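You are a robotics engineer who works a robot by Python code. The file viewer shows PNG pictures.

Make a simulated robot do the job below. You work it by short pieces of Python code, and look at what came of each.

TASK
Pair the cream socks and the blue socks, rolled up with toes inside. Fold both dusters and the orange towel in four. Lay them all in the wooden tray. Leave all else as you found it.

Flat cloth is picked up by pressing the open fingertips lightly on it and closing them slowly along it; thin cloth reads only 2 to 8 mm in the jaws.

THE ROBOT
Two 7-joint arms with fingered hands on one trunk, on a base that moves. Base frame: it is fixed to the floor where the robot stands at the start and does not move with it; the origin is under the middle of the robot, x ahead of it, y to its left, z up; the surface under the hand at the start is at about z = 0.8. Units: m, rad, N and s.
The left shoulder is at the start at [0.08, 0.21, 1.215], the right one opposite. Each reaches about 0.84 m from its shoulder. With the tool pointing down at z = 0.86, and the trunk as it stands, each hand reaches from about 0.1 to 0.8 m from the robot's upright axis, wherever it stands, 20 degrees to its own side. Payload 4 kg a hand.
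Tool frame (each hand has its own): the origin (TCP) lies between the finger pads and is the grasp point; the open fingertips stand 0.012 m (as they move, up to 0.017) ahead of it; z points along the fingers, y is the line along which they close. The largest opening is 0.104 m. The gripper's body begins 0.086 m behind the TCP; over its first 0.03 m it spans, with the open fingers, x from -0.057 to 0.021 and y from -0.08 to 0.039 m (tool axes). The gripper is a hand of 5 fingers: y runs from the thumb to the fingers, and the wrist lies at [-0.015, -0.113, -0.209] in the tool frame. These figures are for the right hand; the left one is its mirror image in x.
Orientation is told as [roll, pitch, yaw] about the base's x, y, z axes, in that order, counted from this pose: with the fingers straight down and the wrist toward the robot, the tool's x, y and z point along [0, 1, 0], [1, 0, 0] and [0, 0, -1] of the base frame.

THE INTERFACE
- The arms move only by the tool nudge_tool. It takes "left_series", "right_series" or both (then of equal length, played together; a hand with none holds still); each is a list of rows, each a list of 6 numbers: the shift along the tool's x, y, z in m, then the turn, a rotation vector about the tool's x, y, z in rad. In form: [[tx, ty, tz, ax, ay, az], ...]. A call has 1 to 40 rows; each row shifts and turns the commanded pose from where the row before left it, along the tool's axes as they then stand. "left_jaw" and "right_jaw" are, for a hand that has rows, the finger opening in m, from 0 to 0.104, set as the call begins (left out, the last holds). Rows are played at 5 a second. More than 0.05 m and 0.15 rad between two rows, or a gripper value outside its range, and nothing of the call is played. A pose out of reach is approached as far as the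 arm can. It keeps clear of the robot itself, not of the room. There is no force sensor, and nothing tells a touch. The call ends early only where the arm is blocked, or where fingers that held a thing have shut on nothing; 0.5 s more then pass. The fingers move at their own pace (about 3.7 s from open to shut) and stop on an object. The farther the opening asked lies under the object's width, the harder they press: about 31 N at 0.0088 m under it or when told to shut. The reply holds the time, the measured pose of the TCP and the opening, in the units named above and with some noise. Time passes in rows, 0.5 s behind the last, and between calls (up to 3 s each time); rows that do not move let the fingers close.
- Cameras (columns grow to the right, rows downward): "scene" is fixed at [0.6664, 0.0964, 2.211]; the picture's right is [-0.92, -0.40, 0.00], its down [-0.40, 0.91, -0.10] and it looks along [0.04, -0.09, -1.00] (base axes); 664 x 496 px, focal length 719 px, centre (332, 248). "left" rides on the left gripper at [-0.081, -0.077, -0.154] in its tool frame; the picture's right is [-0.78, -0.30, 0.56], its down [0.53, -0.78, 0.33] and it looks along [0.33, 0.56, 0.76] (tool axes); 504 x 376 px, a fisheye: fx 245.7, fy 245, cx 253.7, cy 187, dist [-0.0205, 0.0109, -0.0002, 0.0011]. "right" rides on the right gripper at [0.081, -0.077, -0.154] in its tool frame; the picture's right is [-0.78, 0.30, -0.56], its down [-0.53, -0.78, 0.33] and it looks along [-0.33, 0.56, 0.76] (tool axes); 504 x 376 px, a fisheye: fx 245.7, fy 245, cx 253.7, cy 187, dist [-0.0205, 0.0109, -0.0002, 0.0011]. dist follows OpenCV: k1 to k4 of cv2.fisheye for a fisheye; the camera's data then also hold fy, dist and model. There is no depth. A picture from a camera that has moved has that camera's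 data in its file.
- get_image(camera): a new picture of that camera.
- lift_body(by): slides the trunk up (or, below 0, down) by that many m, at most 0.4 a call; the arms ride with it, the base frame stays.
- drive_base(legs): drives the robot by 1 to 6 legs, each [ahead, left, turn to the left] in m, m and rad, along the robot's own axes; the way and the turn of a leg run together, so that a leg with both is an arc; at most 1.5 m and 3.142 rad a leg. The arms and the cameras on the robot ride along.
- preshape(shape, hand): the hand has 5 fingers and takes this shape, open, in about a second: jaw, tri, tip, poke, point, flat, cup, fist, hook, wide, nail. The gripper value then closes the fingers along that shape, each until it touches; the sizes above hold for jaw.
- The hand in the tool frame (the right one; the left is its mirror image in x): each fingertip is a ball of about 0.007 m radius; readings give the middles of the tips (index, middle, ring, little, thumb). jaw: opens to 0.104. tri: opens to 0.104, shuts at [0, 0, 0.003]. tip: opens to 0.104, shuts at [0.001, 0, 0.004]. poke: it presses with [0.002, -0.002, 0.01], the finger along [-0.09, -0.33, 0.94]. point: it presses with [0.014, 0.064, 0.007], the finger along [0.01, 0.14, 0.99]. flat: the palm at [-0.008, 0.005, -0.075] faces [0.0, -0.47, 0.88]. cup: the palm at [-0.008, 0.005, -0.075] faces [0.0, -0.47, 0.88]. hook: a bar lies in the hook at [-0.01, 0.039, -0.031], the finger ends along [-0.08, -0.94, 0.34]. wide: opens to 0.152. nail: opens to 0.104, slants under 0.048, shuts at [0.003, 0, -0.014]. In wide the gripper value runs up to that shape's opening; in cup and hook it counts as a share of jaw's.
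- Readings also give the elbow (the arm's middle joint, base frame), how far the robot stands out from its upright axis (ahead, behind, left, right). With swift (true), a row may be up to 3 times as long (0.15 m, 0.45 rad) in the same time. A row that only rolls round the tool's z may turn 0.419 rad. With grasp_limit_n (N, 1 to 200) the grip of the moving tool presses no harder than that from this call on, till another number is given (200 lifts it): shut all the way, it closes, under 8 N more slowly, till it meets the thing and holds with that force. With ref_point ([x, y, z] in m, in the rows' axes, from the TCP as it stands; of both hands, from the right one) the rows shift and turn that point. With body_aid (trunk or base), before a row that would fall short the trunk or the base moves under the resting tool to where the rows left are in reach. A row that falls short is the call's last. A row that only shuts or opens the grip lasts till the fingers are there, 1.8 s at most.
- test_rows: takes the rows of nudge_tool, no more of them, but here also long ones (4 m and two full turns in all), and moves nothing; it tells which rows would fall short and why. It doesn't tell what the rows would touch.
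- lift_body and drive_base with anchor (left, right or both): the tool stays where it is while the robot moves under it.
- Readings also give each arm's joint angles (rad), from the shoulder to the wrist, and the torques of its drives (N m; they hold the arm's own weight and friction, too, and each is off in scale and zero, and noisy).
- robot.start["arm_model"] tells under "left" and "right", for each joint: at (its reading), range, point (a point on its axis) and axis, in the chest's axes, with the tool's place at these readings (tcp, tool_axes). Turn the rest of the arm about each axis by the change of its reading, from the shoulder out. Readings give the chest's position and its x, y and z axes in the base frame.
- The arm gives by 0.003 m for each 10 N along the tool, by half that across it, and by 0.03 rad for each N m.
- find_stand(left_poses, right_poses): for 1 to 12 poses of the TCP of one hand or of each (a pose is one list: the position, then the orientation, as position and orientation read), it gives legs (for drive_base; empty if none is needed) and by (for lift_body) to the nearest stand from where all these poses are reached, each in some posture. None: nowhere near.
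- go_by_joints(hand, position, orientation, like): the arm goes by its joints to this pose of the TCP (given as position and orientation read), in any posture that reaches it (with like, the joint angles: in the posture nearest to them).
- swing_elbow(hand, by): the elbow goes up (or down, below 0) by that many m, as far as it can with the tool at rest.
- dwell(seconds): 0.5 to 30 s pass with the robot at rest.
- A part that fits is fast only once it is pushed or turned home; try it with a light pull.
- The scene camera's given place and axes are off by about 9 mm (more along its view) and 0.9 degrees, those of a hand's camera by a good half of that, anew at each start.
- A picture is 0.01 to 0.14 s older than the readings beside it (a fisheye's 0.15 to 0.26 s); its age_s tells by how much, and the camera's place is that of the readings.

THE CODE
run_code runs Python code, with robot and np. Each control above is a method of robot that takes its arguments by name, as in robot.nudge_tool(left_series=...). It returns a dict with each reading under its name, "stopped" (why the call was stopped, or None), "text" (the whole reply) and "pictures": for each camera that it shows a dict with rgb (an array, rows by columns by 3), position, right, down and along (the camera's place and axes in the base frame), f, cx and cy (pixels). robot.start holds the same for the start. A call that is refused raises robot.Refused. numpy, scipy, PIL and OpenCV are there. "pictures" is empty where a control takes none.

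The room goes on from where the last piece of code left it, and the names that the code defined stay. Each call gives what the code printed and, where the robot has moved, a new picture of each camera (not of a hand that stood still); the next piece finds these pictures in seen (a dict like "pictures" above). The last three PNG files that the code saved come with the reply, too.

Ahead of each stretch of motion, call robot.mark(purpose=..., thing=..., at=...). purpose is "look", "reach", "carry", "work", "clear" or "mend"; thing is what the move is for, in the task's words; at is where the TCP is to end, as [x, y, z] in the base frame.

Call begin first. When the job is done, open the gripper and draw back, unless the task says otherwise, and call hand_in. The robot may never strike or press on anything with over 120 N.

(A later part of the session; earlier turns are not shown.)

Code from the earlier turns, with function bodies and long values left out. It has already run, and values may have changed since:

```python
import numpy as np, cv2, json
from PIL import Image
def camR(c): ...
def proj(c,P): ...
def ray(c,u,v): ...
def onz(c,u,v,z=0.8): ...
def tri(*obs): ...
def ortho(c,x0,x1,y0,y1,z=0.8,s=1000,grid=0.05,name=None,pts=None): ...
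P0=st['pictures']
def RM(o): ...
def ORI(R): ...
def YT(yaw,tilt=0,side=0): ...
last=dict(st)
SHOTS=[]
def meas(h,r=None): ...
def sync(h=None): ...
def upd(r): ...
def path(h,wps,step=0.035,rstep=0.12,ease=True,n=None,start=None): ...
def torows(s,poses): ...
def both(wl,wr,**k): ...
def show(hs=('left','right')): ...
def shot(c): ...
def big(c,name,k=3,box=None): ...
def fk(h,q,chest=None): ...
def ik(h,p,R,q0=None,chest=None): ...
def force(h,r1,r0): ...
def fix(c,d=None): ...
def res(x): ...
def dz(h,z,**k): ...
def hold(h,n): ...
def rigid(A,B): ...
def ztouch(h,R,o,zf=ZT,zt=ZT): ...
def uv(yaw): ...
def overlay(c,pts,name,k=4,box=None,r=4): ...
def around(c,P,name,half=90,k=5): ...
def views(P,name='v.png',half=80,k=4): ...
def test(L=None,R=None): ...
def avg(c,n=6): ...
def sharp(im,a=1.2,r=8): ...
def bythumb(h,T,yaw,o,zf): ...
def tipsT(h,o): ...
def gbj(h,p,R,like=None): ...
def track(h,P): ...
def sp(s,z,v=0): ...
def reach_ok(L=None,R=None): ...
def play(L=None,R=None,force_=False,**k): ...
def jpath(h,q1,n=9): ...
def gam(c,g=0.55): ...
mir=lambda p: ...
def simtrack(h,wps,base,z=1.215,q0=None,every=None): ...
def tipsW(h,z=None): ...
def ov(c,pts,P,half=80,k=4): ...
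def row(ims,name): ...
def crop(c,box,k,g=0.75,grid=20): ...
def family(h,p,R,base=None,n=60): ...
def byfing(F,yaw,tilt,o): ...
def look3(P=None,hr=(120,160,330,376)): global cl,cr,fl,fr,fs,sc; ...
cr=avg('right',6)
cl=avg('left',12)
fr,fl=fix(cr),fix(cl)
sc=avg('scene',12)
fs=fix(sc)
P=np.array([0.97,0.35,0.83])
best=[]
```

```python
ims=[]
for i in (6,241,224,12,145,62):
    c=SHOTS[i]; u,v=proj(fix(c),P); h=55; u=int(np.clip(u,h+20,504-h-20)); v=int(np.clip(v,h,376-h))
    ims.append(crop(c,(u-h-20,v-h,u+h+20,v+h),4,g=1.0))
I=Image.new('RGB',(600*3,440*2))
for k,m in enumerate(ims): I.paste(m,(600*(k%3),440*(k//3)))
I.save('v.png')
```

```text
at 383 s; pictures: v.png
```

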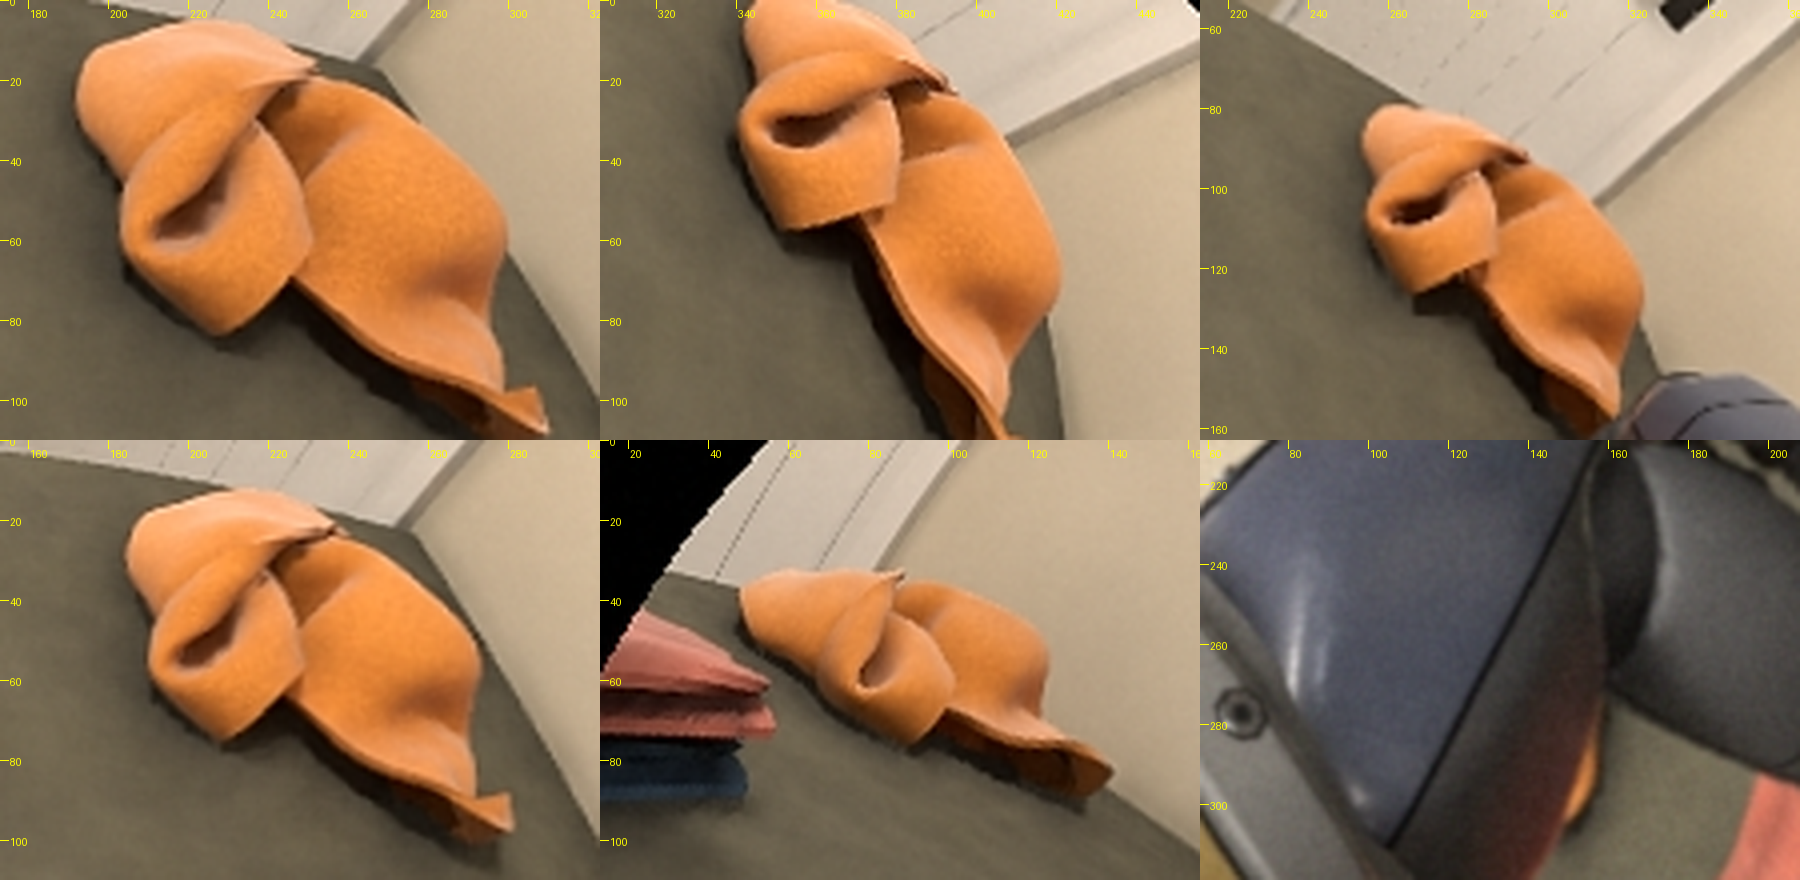

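```python
f6,f241,f12,f145,f224=[fix(SHOTS[i]) for i in (6,241,12,145,224)]
print('C1',tri((fs,76,406.5),(f6,252,17),(f241,395,23)))
print('C1b',tri((fs,76,406.5),(f145,88,33)))
print('C2',tri((fs,125,310),(f6,307,97),(f12,281,88.5)))
print('C2 rim',tri((fs,138,303),(f6,310,107),(f12,282,98)))
print('front loop',tri((fs,180,354),(f6,250,60),(f12,228,56)))
print('ridge',tri((fs,117,336),(f6,299,57),(f12,273,58)))
pts=[]
for uvp in [(76,406.5),(80,419),(104,429.5),(140,387),(105,398),(169,391)]:
    pts+= [onz(fs,*uvp,z) for z in (0.81,0.83,0.85,0.87)]
I=Image.new('RGB',(1800,1000))
for k,(i,box) in enumerate([(6,(180,0,330,125)),(145,(35,10,185,135))]):
    overlay(SHOTS[i],pts,'t.png',k=6,box=box); I.paste(Image.open('t.png'),(900*k,0))
I.crop((0,0,1800,750)).save('v.png')
import os; os.remove('t.png')
```

```text
C1 (array([1.04637425, 0.45238886, 0.82323407]), [array([1.6, 2.6]), array([ 1.3, -1.6]), array([0.2, 3. ])])
C1b (array([1.04588309, 0.43647948, 0.85391624]), [array([-0.3, -3.2]), array([-1.9, -1.2])])
C2 (array([1.04492432, 0.24718506, 0.82447359]), [array([-0.3,  0.3]), array([1.3, 1. ]), array([-1.1, -0.5])])
C2 rim (array([1.02723878, 0.22391418, 0.8288891 ]), [array([-0.4, -0.1]), array([1.3, 2.1]), array([-1.4, -1.6])])
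front loop (array([0.90761293, 0.27286598, 0.86381398]), [array([-0.8, -1. ]), array([2.8, 1.4]), array([-3.8, -1.7])])
ridge (array([1.02695529, 0.29574622, 0.85745641]), [array([0. , 1.9]), array([1.8, 3.9]), array([-0.2, -1.9])])
at 383 s; pictures: v.png
```

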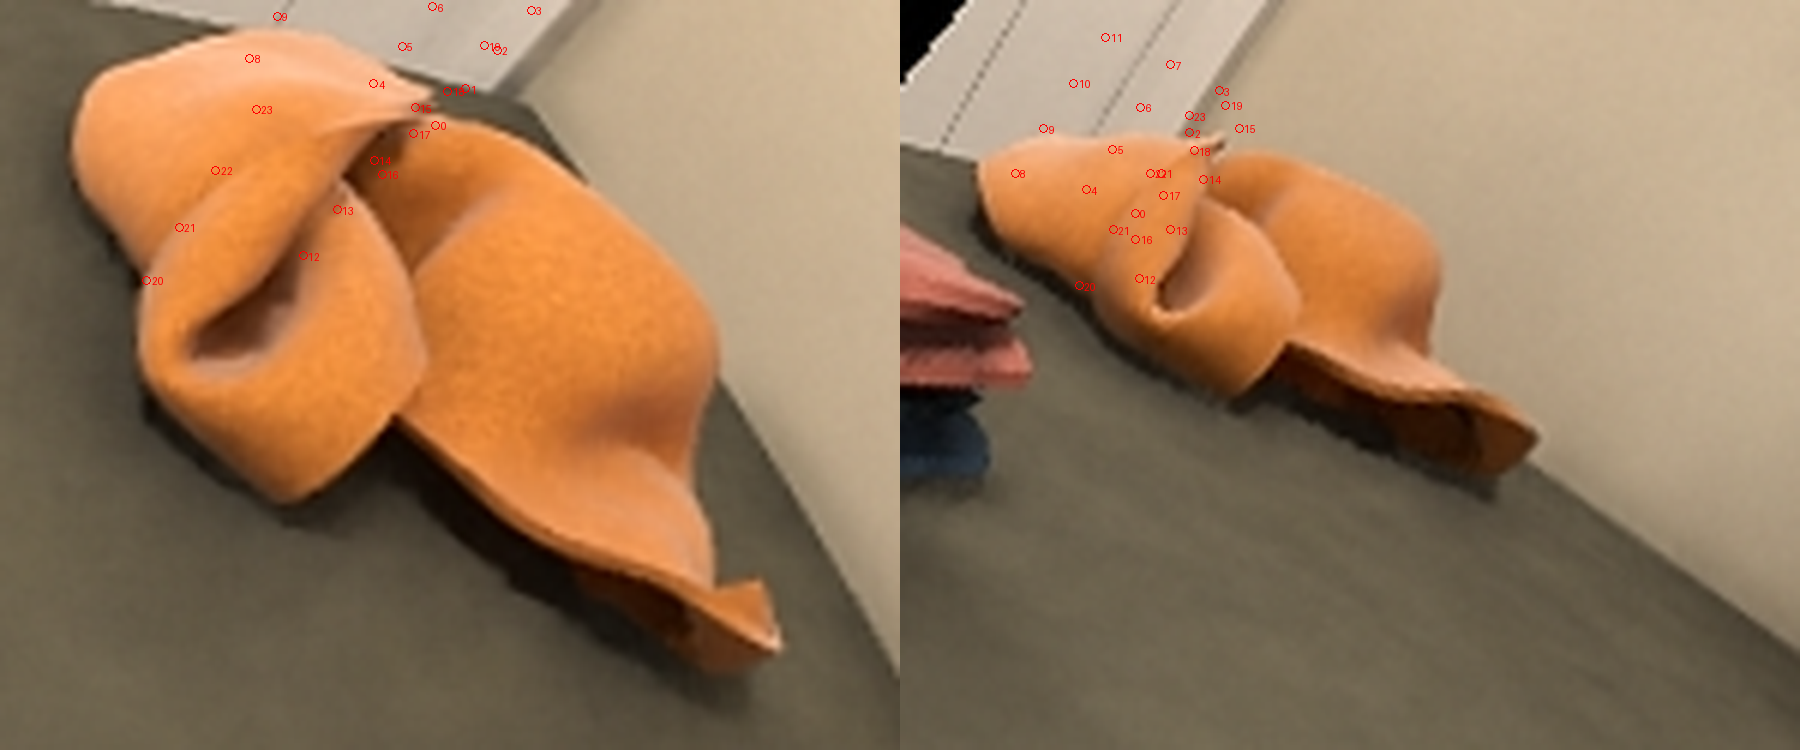

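```python
leg=[np.array([0.47,0.47,z]) for z in (0.0,0.1,0.2,0.3,0.4,0.5,0.6,0.7)]
c_=[]
for i,c in enumerate(SHOTS+[P0['left'],P0['right']]):
    if c['cam']=='scene': continue
    f_=fix(c); p0=np.array(f_['position']); n=0
    for q in leg:
        d=q-p0; t=(0.78-p0[2])/d[2]; x=p0+t*d; u,v=proj(f_,q)
        if d@np.array(f_['along'])>0 and 0<u<504 and 0<v<376 and np.hypot(u-253,v-187)<270 and (x[0]<0.445 or x[1]>0.51): n+=1
    if n: c_.append((n,i,c['cam'],p0.round(2).tolist()))
print(sorted(c_)[::-1][:12],len(SHOTS))
for k in ('left','right'): overlay(P0[k],leg,k+'.png',k=2)
```

```text
[(7, 291, 'left', [0.34, 0.14, 1.15]), (7, 1, 'left', [0.34, 0.14, 1.15]), (5, 221, 'left', [0.36, 0.21, 1.11]), (5, 216, 'left', [0.36, 0.21, 1.11]), (5, 213, 'left', [0.36, 0.21, 1.11]), (5, 210, 'left', [0.36, 0.21, 1.11]), (5, 208, 'left', [0.36, 0.21, 1.11]), (5, 206, 'left', [0.36, 0.21, 1.11]), (5, 204, 'left', [0.36, 0.21, 1.11]), (3, 88, 'right', [0.43, 0.07, 1.02]), (2, 17, 'left', [0.43, 0.04, 1.05]), (1, 189, 'left', [0.43, 0.11, 1.11])] 291
at 383 s; pictures: left.png, right.png
```

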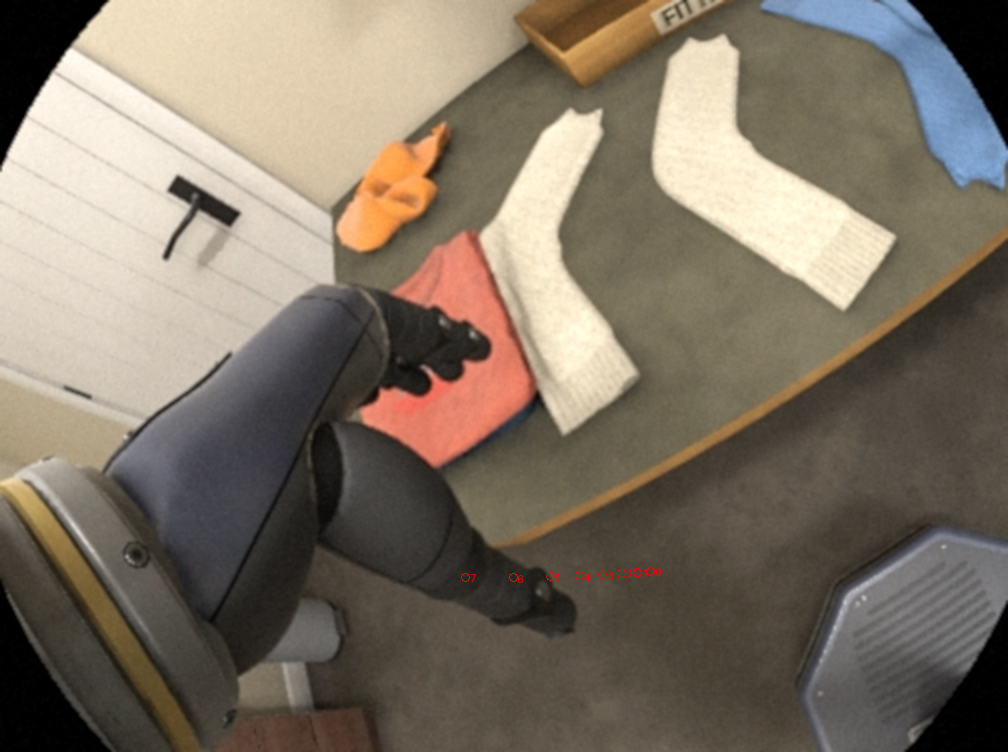

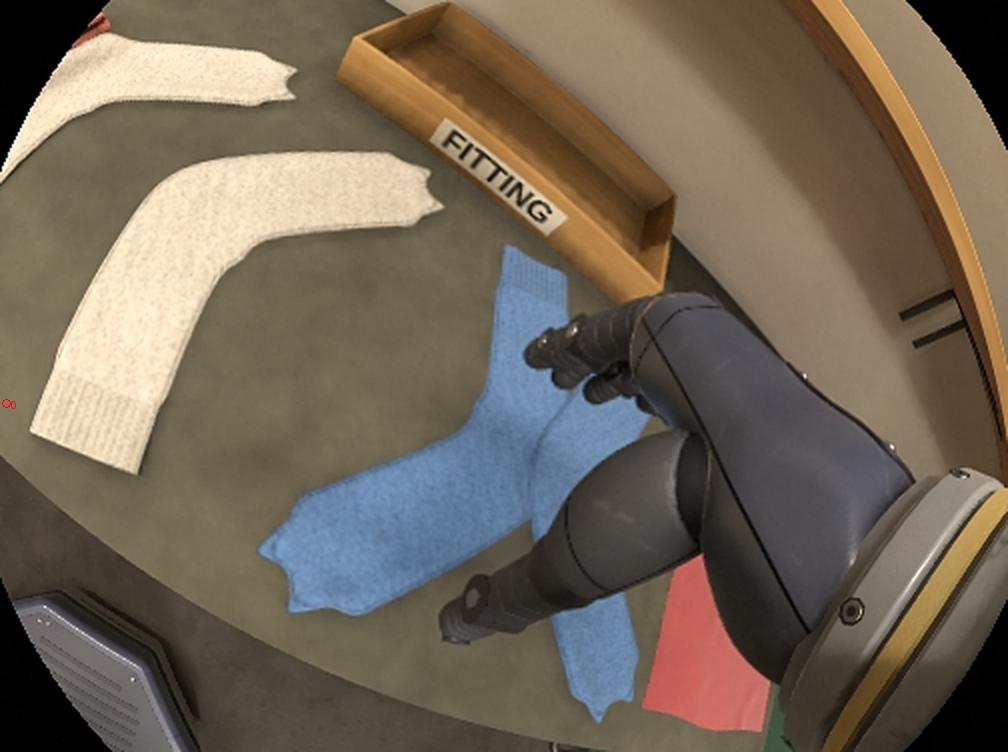

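```python
robot.mark(purpose='reach',thing='orange towel',at=[0.917,0.187,0.93])
play(R=path('right',[([0.83,-0.25,0.93],YT(15,24))],step=0.035),rj=0.04,quiet=True)
r=upd(robot.drive_base(legs=[[0.085,0.437,-0.004]])); sync(); print(r['stopped'],r['time'],r['robot x, y, heading']); show()
robot.mark(purpose='reach',thing='orange towel',at=[1.03,0.445,0.89])
PL,PR=both([([0.88,0.48,0.94],YT(-25,2)),([1.025,0.447,0.895],YT(-12,0))],[([0.98,0.21,0.91],YT(22,20)),([1.025,0.232,0.88],YT(25,18))],step=0.04)
tl,tr=track('left',PL),track('right',PR); print(tl[::3].round(2),tr[::3].round(2))
play(PL,PR,lj=0.04)
cr=avg('right',4); cl=avg('left',8); fr,fl=fix(cr),fix(cl)
row([crop(cl,(170,120,400,340),4,g=0.9),crop(cr,(90,120,320,340),4,g=0.9)],'v.png')
```

```text
None 387.5 [0.2899, 0.2505, -0.002]
l p [0.6756 0.5173 0.9601] err mm [0. 0. 0.] rot err [0. 0. 0.] open 0.0356 elbow [0.349, 0.685, 1.02] 
   q [1.607, 0.878, -1.316, 1.998, 1.447, -1.477, -0.665] tau [0.64, 7.16, 3.27, 2.64, 0.71, 0.64, -0.15]
r p [0.9153 0.1834 0.9299] err mm [0. 0. 0.] rot err [0. 0. 0.] open 0.0407 elbow [0.519, -0.062, 0.971] 
   q [0.497, 0.651, -1.07, 1.578, 0.127, -0.899, 0.508] tau [0.44, 10.3, 2.89, 6.21, -0.55, 1.04, -0.02]
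[[ 1.55  0.89 -1.31  1.97  1.42 -1.45 -0.63]
 [ 1.22  0.96 -1.25  1.76  1.21 -1.28 -0.32]
 [ 0.88  1.05 -1.21  1.45  1.01 -1.14 -0.03]
 [ 0.52  1.16 -1.16  0.94  0.96 -0.98  0.06]] [[ 0.48  0.67 -1.06  1.54  0.15 -0.89  0.51]
 [ 0.4   0.79 -1.05  1.36  0.3  -0.81  0.44]
 [ 0.31  0.91 -1.05  1.14  0.48 -0.7   0.33]
 [ 0.19  0.99 -1.04  0.89  0.63 -0.59  0.21]]
t 391.0 rows 12 wall 3
l p [1.0246 0.4461 0.8953] err mm [-0.4 -0.9  0.3] rot err [-0.1  0.  -0.2] open 0.0389 elbow [0.627, 0.577, 1.099] 
   q [0.384, 1.204, -1.131, 0.716, 0.974, -0.913, 0.054] tau [0.29, 15.57, 2.99, 3.05, 0.08, 0.77, -0.17]
r p [1.0245 0.2318 0.8805] err mm [-0.5 -0.2  0.5] rot err [ 0.2 -0.2 -0.2] open 0.0407 elbow [0.617, -0.018, 1.046] 
   q [0.154, 1.007, -1.031, 0.822, 0.675, -0.562, 0.168] tau [0.2, 15.74, 2.62, 5.43, -0.16, 1.13, -0.09]
at 391 s; pictures: scene, right, left, v.png
```

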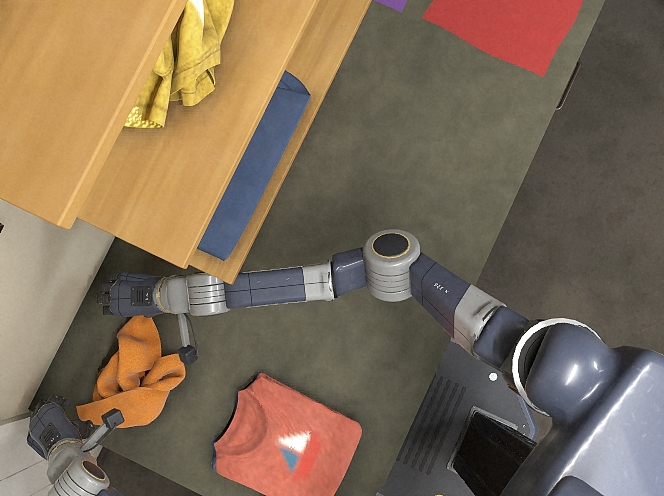

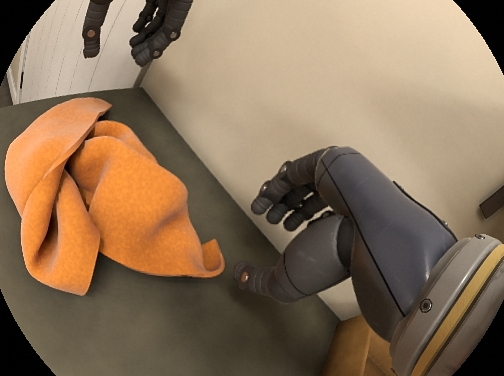

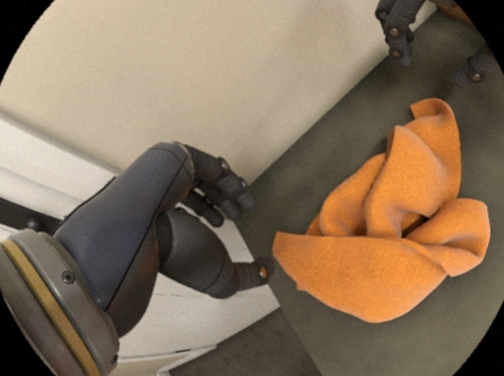

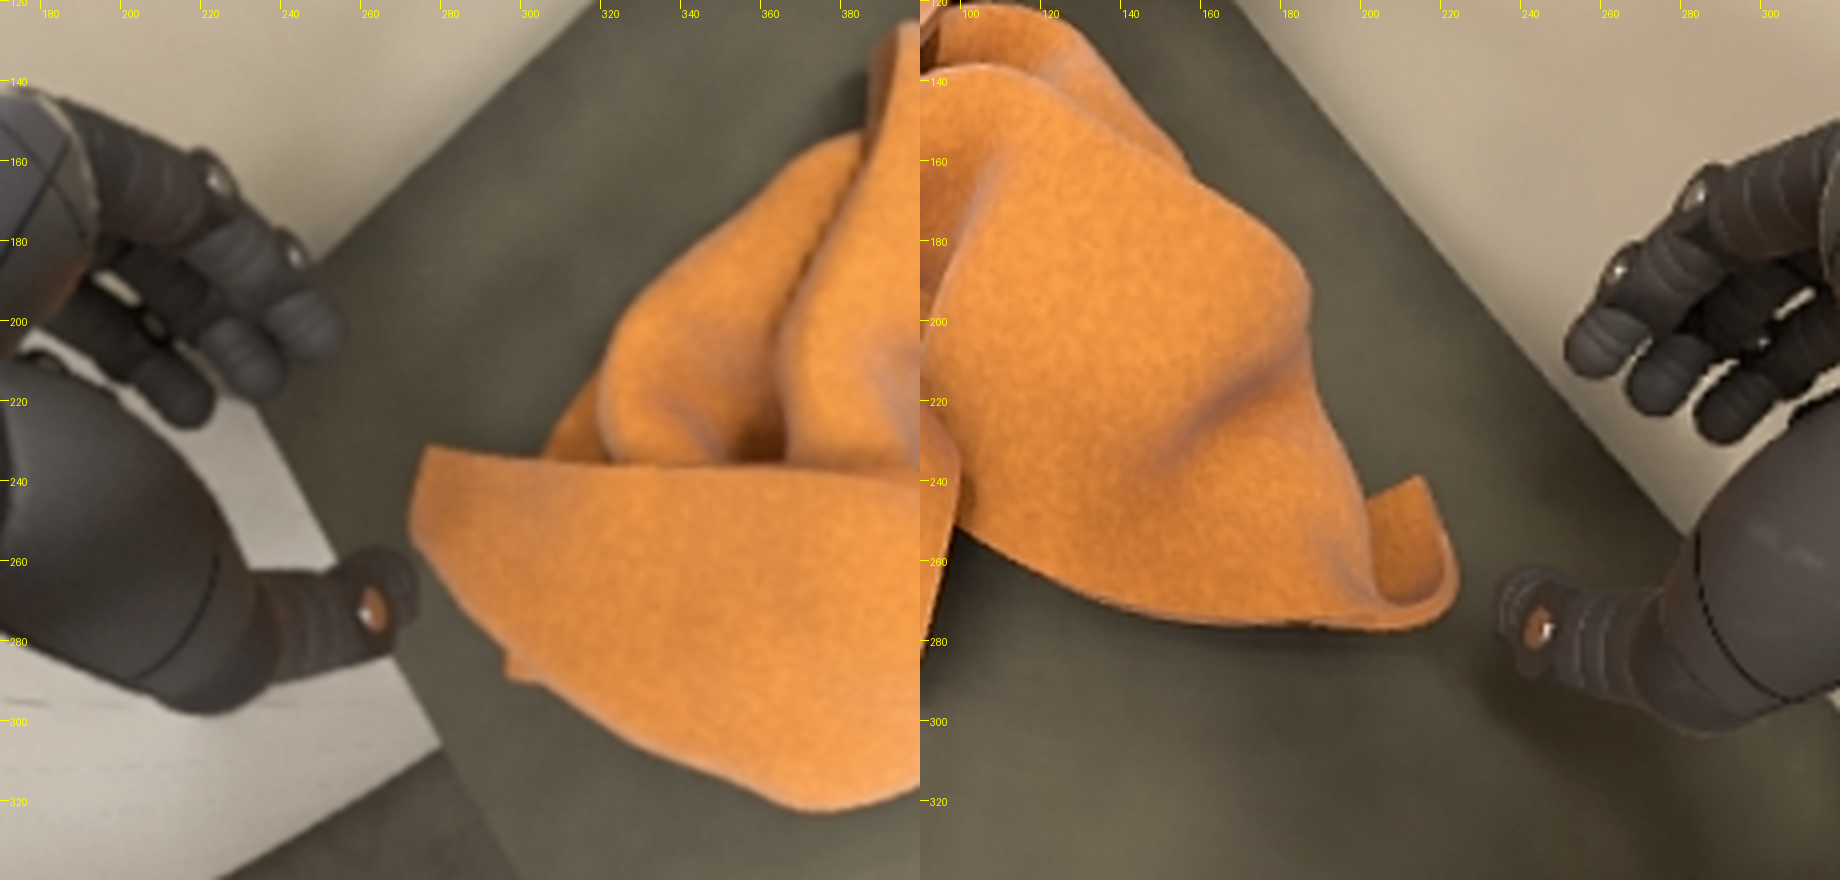

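```python
crop(cr,(0,80,250,310),5,g=1.0).save('b.png'); crop(cl,(255,85,504,335),4,g=1.0).save('a.png')
print('C1',tri((fs,76,406.5),(fl,277,231),(fr,112,106)))
print('C1 side',tri((fs,80,419),(fl,272,253)))
print('C3',tri((fs,104,429.5),(fl,296,289)))
print('C2',tri((fs,125,310),(fr,214,238.5),(fl,410,106)))
print('C2 rim',tri((fs,138,303),(fr,224,266),(fl,434,98)))
```

```text
C1 (array([1.05340991, 0.4522888 , 0.81278202]), [array([0.3, 0.3]), array([-0. ,  0.5]), array([1. , 0.2])])
C1 side (array([1.03567143, 0.46922797, 0.81657155]), [array([0. , 0.2]), array([ 0.1, -0.3])])
C3 (array([0.98409471, 0.46558003, 0.82526344]), [array([-0.3, -0.1]), array([0.3, 0.5])])
C2 (array([1.04519906, 0.24767368, 0.81956201]), [array([0.2, 0.5]), array([1.5, 0.8]), array([-0.7,  0.4])])
C2 rim (array([1.02678874, 0.22372567, 0.82493078]), [array([ 0.4, -0. ]), array([ 1. , -0.5]), array([-0.2,  0.6])])
at 391 s; pictures: b.png, a.png
```

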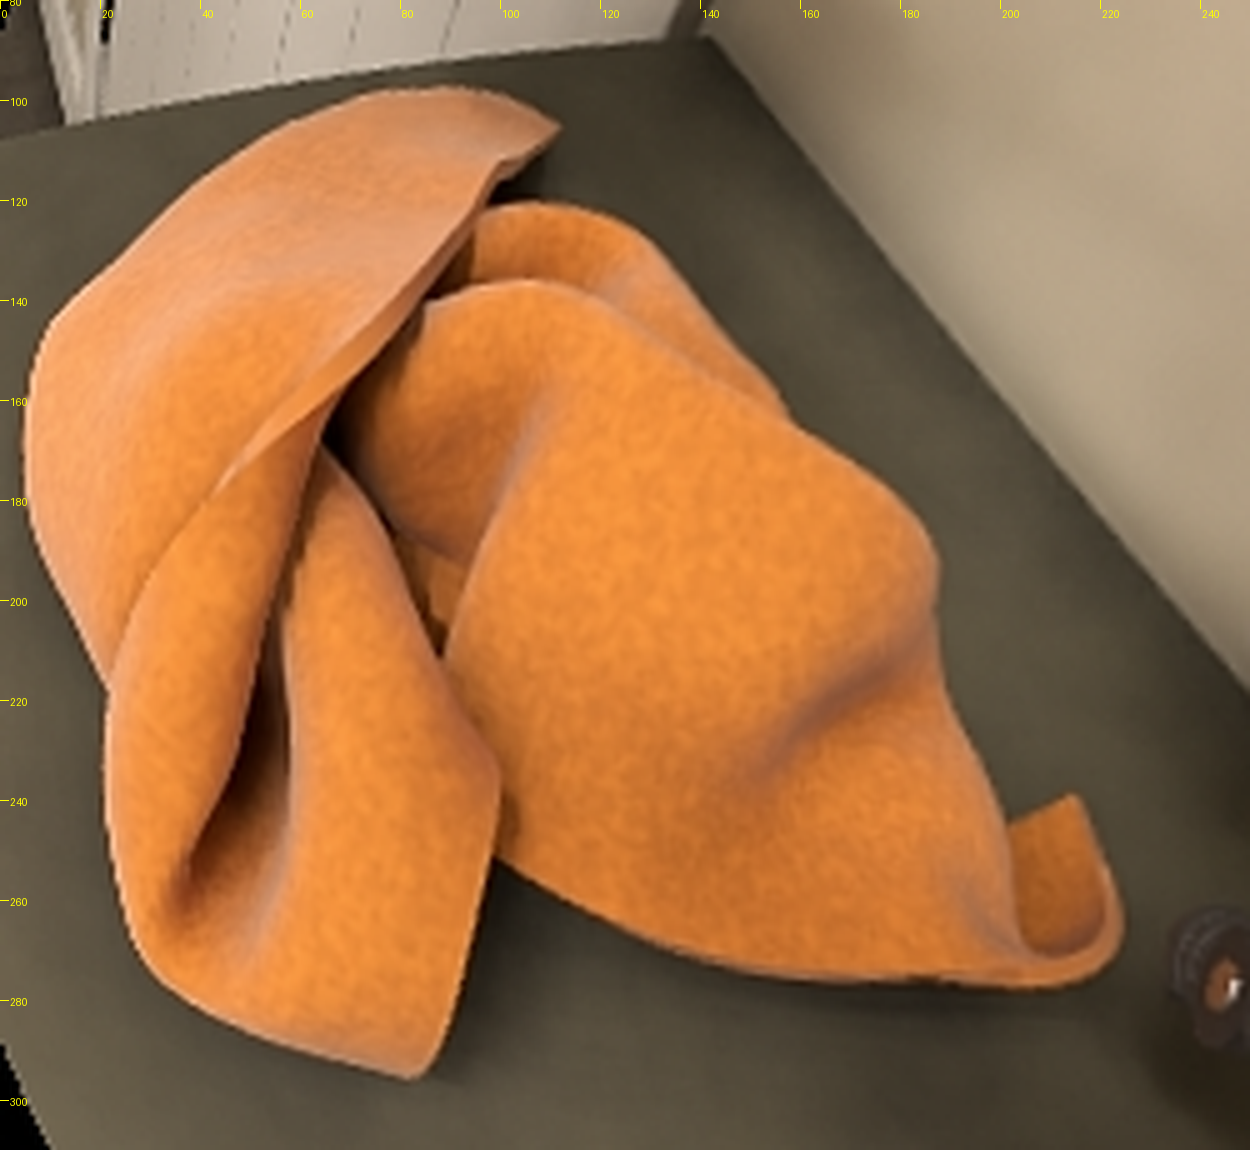

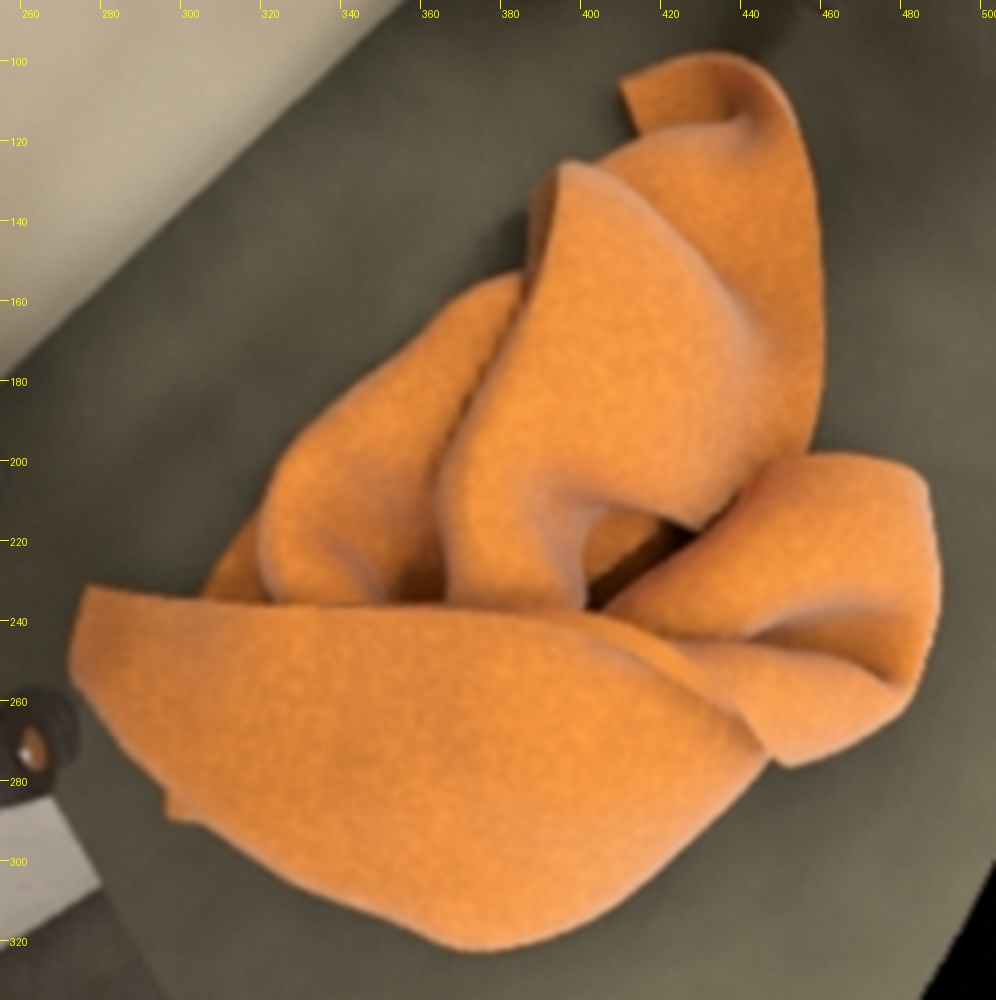

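```python
robot.mark(purpose='reach',thing='corners of the orange towel',at=[1.044,0.45,0.812])
pl,Rl=byfing([1.066,0.447,0.8082],-14,-4,0.031); pr,Rr=byfing([1.061,0.243,0.8145],8,8,0.025)
PL,PR=both([(pl+[0,0,0.035],Rl,0.02),(pl,Rl,0.009)],[(pr+[0,0,0.035],Rr,0.02),(pr,Rr,0.009)])
tl,tr=track('left',PL),track('right',PR); print(tl[-1].round(2),tr[-1].round(2),reach_ok(PL,PR))
play(PL,PR,lj=0.031,rj=0.026)
cr=avg('right',3); cl=avg('left',6)
row([crop(cl,(190,160,350,320),5,g=0.9),crop(cr,(160,160,320,320),5,g=0.9)],'v.png'); print(tipsW('left').round(3),tipsW('right').round(3))
```

```text
[ 0.1   1.23 -0.95  0.08  1.15 -0.72 -0.38] [-0.2   1.14 -0.99  0.24  0.54 -0.55  0.52] (False, ['left hand would fall short: row 8 (row 8: joint 4 at its end (1 is at the shoulder); short by 0.005 m and 0.0 rad; the last pose is in reach with the trunk moved by -0.05 m; with body_aid the robot looks for a place from which the rows are in reach)'])
Traceback (most recent call last):
  File "code137", line 5, in <module>
    play(PL,PR,lj=0.031,rj=0.026)
    ~~~~^^^^^^^^^^^^^^^^^^^^^^^^^
  File "code60", line 12, in play
    if not ok and not force_: raise RuntimeError(str(msg))
                              ^^^^^^^^^^^^^^^^^^^^^^^^^^^^
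RuntimeError: ['left hand would fall short: row 8 (row 8: joint 4 at its end (1 is at the shoulder); short by 0.005 m and 0.0 rad; the last pose is in reach with the trunk moved by -0.05 m; with body_aid the robot looks for a place from which the rows are in reach)']
at 391 s; pictures: scene
```

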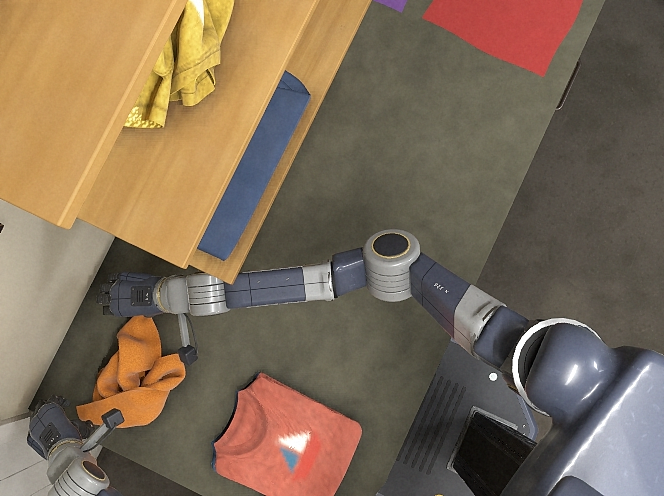

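```python
robot.mark(purpose='reach',thing='corners of the orange towel',at=[1.044,0.45,0.812])
r=upd(robot.lift_body(by=-0.03)); sync(); print(r['stopped'],r['time'],r['chest position'])
PL,PR=both([(pl+[0,0,0.035],Rl,0.015),(pl,Rl,0.009)],[(pr+[0,0,0.035],Rr,0.015),(pr,Rr,0.009)])
tl,tr=track('left',PL),track('right',PR); print(tl[-1].round(2),tr[-1].round(2),reach_ok(PL,PR))
play(PL,PR,lj=0.031,rj=0.026)
cr=avg('right',3); cl=avg('left',6)
row([crop(cl,(190,160,350,320),5,g=0.9),crop(cr,(160,160,320,320),5,g=0.9)],'v.png'); print(tipsW('left').round(3),tipsW('right').round(3))
```

```text
None 392.1 [0.2995, 0.2485, 1.1858]
[ 0.11  1.28 -1.    0.12  1.16 -0.79 -0.35] [-0.14  1.16 -1.02  0.38  0.53 -0.65  0.55] (True, [])
t 394.4 rows 9 wall 7
l p [1.0454 0.4529 0.8153] err mm [0.9 0.5 1.5] rot err [ 0.2 -0.  -0.1] open 0.0295 elbow [0.656, 0.508, 1.087] 
   q [0.124, 1.271, -0.993, 0.147, 1.14, -0.794, -0.332] tau [0.11, 14.92, 0.5, 2.36, 0.2, 0.42, -0.24]
r p [1.0408 0.2419 0.8202] err mm [-0.5  1.7  4.5] rot err [0.1 0.1 0.2] open 0.0256 elbow [0.644, 0.056, 1.053] 
   q [-0.136, 1.148, -0.988, 0.41, 0.506, -0.672, 0.543] tau [-1.17, 13.56, 0.84, 2.56, -0.07, 0.09, -0.1]
[[1.066 0.441 0.81 ]
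 [1.069 0.458 0.81 ]
 [1.075 0.474 0.814]
 [1.081 0.489 0.825]
 [1.021 0.459 0.814]] [[1.06  0.25  0.819]
 [1.063 0.234 0.819]
 [1.065 0.218 0.823]
 [1.067 0.203 0.835]
 [1.022 0.238 0.814]]
at 394 s; pictures: scene, right, left, v.png
```

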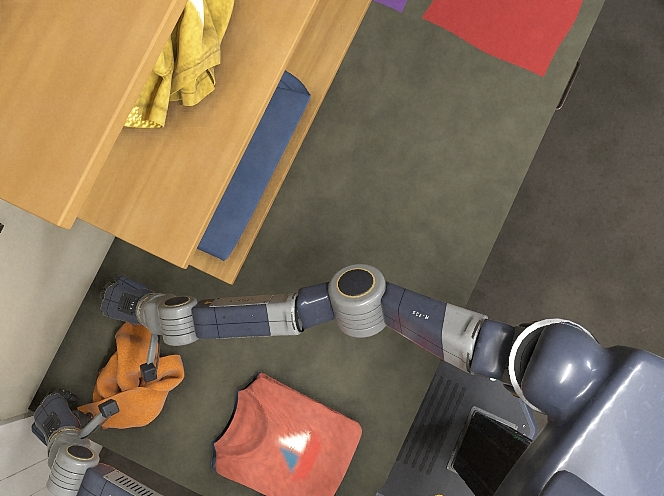

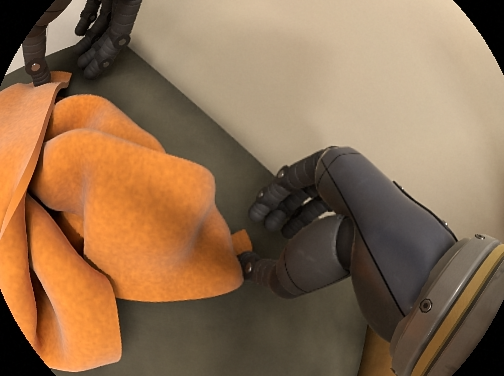

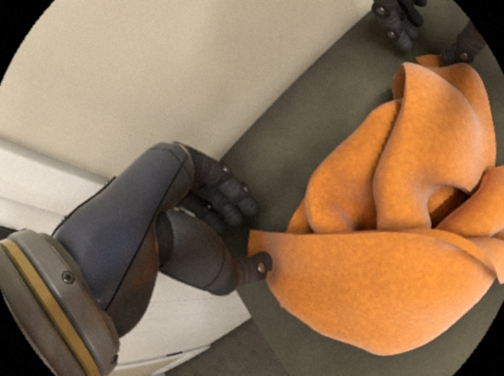

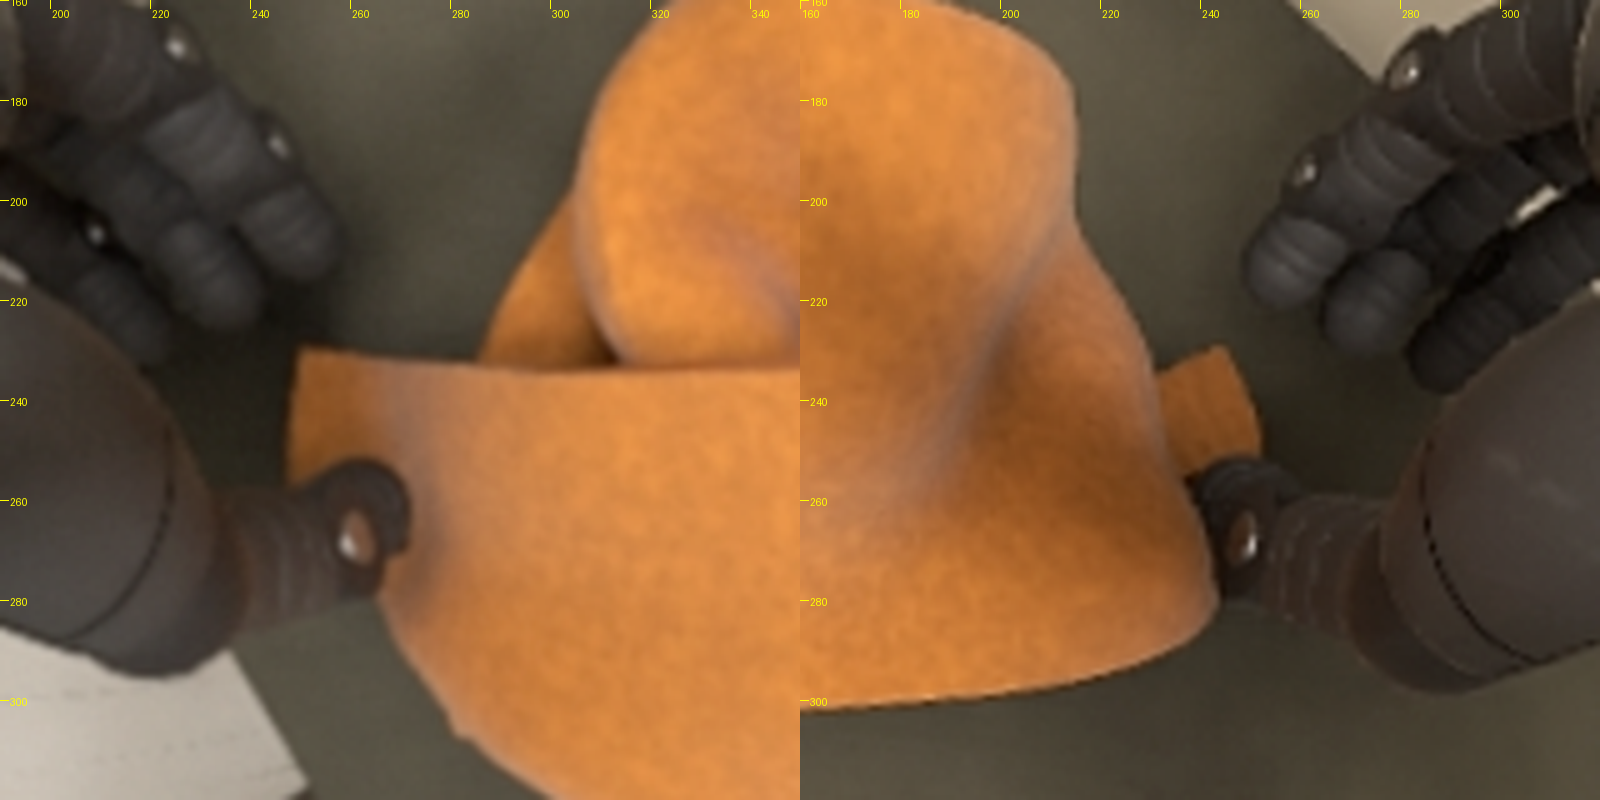

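```python
fL,_=uv(-14); fR,_=uv(8)
PL=path('left',[([*(pl[:2]-0.009*fL),pl[2]],Rl)],n=6,ease=False); PR=path('right',[([*(pr[:2]-0.008*fR),pr[2]+0.002],YT(8,4))],n=6,ease=False)
play(PL+[PL[-1]]*3,PR+[PR[-1]]*3,lj=0,rj=0,grasp_limit_n=18)
print(last['left_fingertips'],last['right_fingertips'])
robot.mark(purpose='carry',thing='orange towel',at=[0.98,0.47,0.93])
PL,PR=both([([1.03,0.457,0.85],YT(-14,2),0.012),([0.98,0.48,0.93],YT(-20,10),0.022)],[([1.028,0.237,0.85],YT(8,8),0.012),([0.975,0.21,0.93],YT(15,14),0.022)])
play(PL,PR)
```

```text
t 396.7 rows 9 wall 10
l p [1.0367 0.4554 0.8134] err mm [ 0.9  0.9 -0.4] rot err [ 0.2 -0.   0. ] open 0.0 elbow [0.645, 0.531, 1.074] 
   q [0.208, 1.222, -1.035, 0.319, 1.084, -0.826, -0.23] tau [0.68, 15.34, 0.96, 3.43, 0.22, 0.44, -0.11]
r p [1.0334 0.2401 0.8183] err mm [-0.   1.   0.6] rot err [-0.2  0.3  0.4] open 0.0 elbow [0.646, 0.061, 1.059] 
   q [-0.148, 1.171, -0.96, 0.382, 0.565, -0.74, 0.468] tau [-0.31, 16.06, 0.21, 4.27, -0.27, 0.41, -0.09]
[[-0.0082, -0.0032, 0.0015], [0.0114, 0.0, 0.0033], [0.0282, 0.0003, 0.0], [0.0432, 0.0017, -0.0117], [0.0025, -0.0021, -0.0002]] [[0.0088, 0.002, 0.0041], [-0.011, -0.0017, 0.004], [-0.0285, -0.0003, 0.0003], [-0.0423, 0.0024, -0.0124], [-0.0005, -0.0003, 0.0027]]
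t 399.4 rows 10 wall 5
l p [0.9797 0.4799 0.9296] err mm [-0.3 -0.1 -0.4] rot err [ 0.3 -0.   0.3] open 0.0 elbow [0.568, 0.644, 1.047] 
   q [0.709, 1.122, -1.112, 1.175, 1.002, -0.951, -0.054] tau [0.66, 14.17, 4.14, 3.66, 0.08, 0.83, -0.1]
r p [0.9747 0.2107 0.9299] err mm [-0.3  0.7 -0.1] rot err [-0.1 -0.   0. ] open 0.0 elbow [0.613, -0.048, 1.024] 
   q [0.274, 1.037, -1.049, 1.232, 0.456, -1.012, 0.531] tau [-0.43, 14.26, 3.64, 4.62, -0.46, 0.92, -0.04]
at 399 s; pictures: scene, right, left
```

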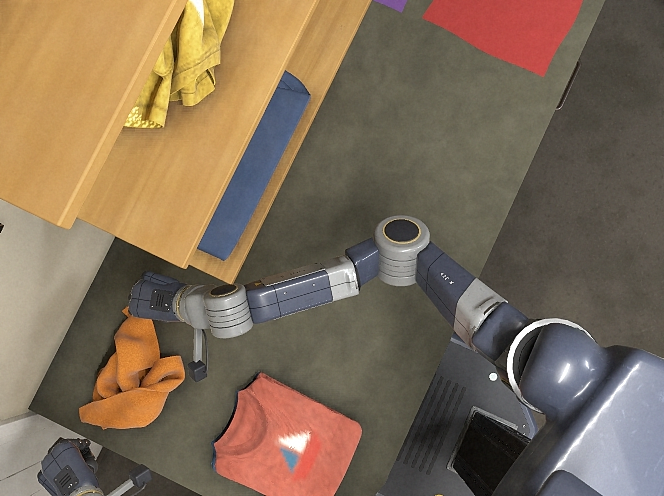

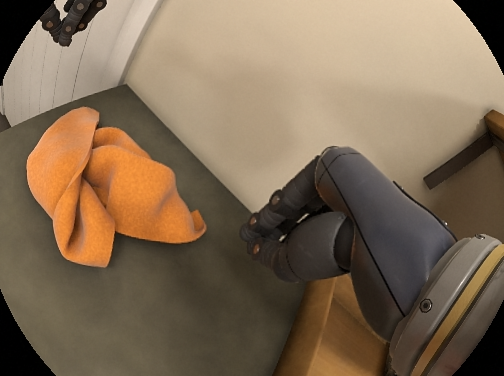

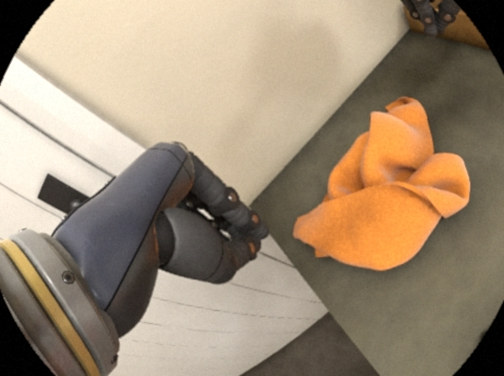

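```python
cr=avg('right',4); cl=avg('left',8); sc=avg('scene',8); fr,fl,fs=fix(cr),fix(cl),fix(sc)
row([crop(cl,(270,170,400,290),7,g=1.0),crop(cr,(120,160,240,280),7,g=1.0)],'v.png')
row([ortho(fs,0.84,1.10,0.19,0.51,z=0.815,s=2800,grid=0.02),ortho(fl,0.84,1.10,0.19,0.51,z=0.815,s=2800,grid=0.02)],'o.png')
print(last['left_fingertips'],last['right_fingertips'])
```

```text
[[-0.0071, 0.0004, 0.003], [0.0106, 0.003, 0.004], [0.0279, 0.0026, -0.0004], [0.0431, 0.0065, -0.0118], [0.0031, -0.0065, 0.0013]] [[0.007, 0.0012, 0.0033], [-0.012, 0.0039, 0.0035], [-0.0281, 0.0038, -0.0003], [-0.0433, 0.0057, -0.0118], [-0.0033, -0.0047, 0.0023]]
at 399 s; pictures: v.png, o.png
```

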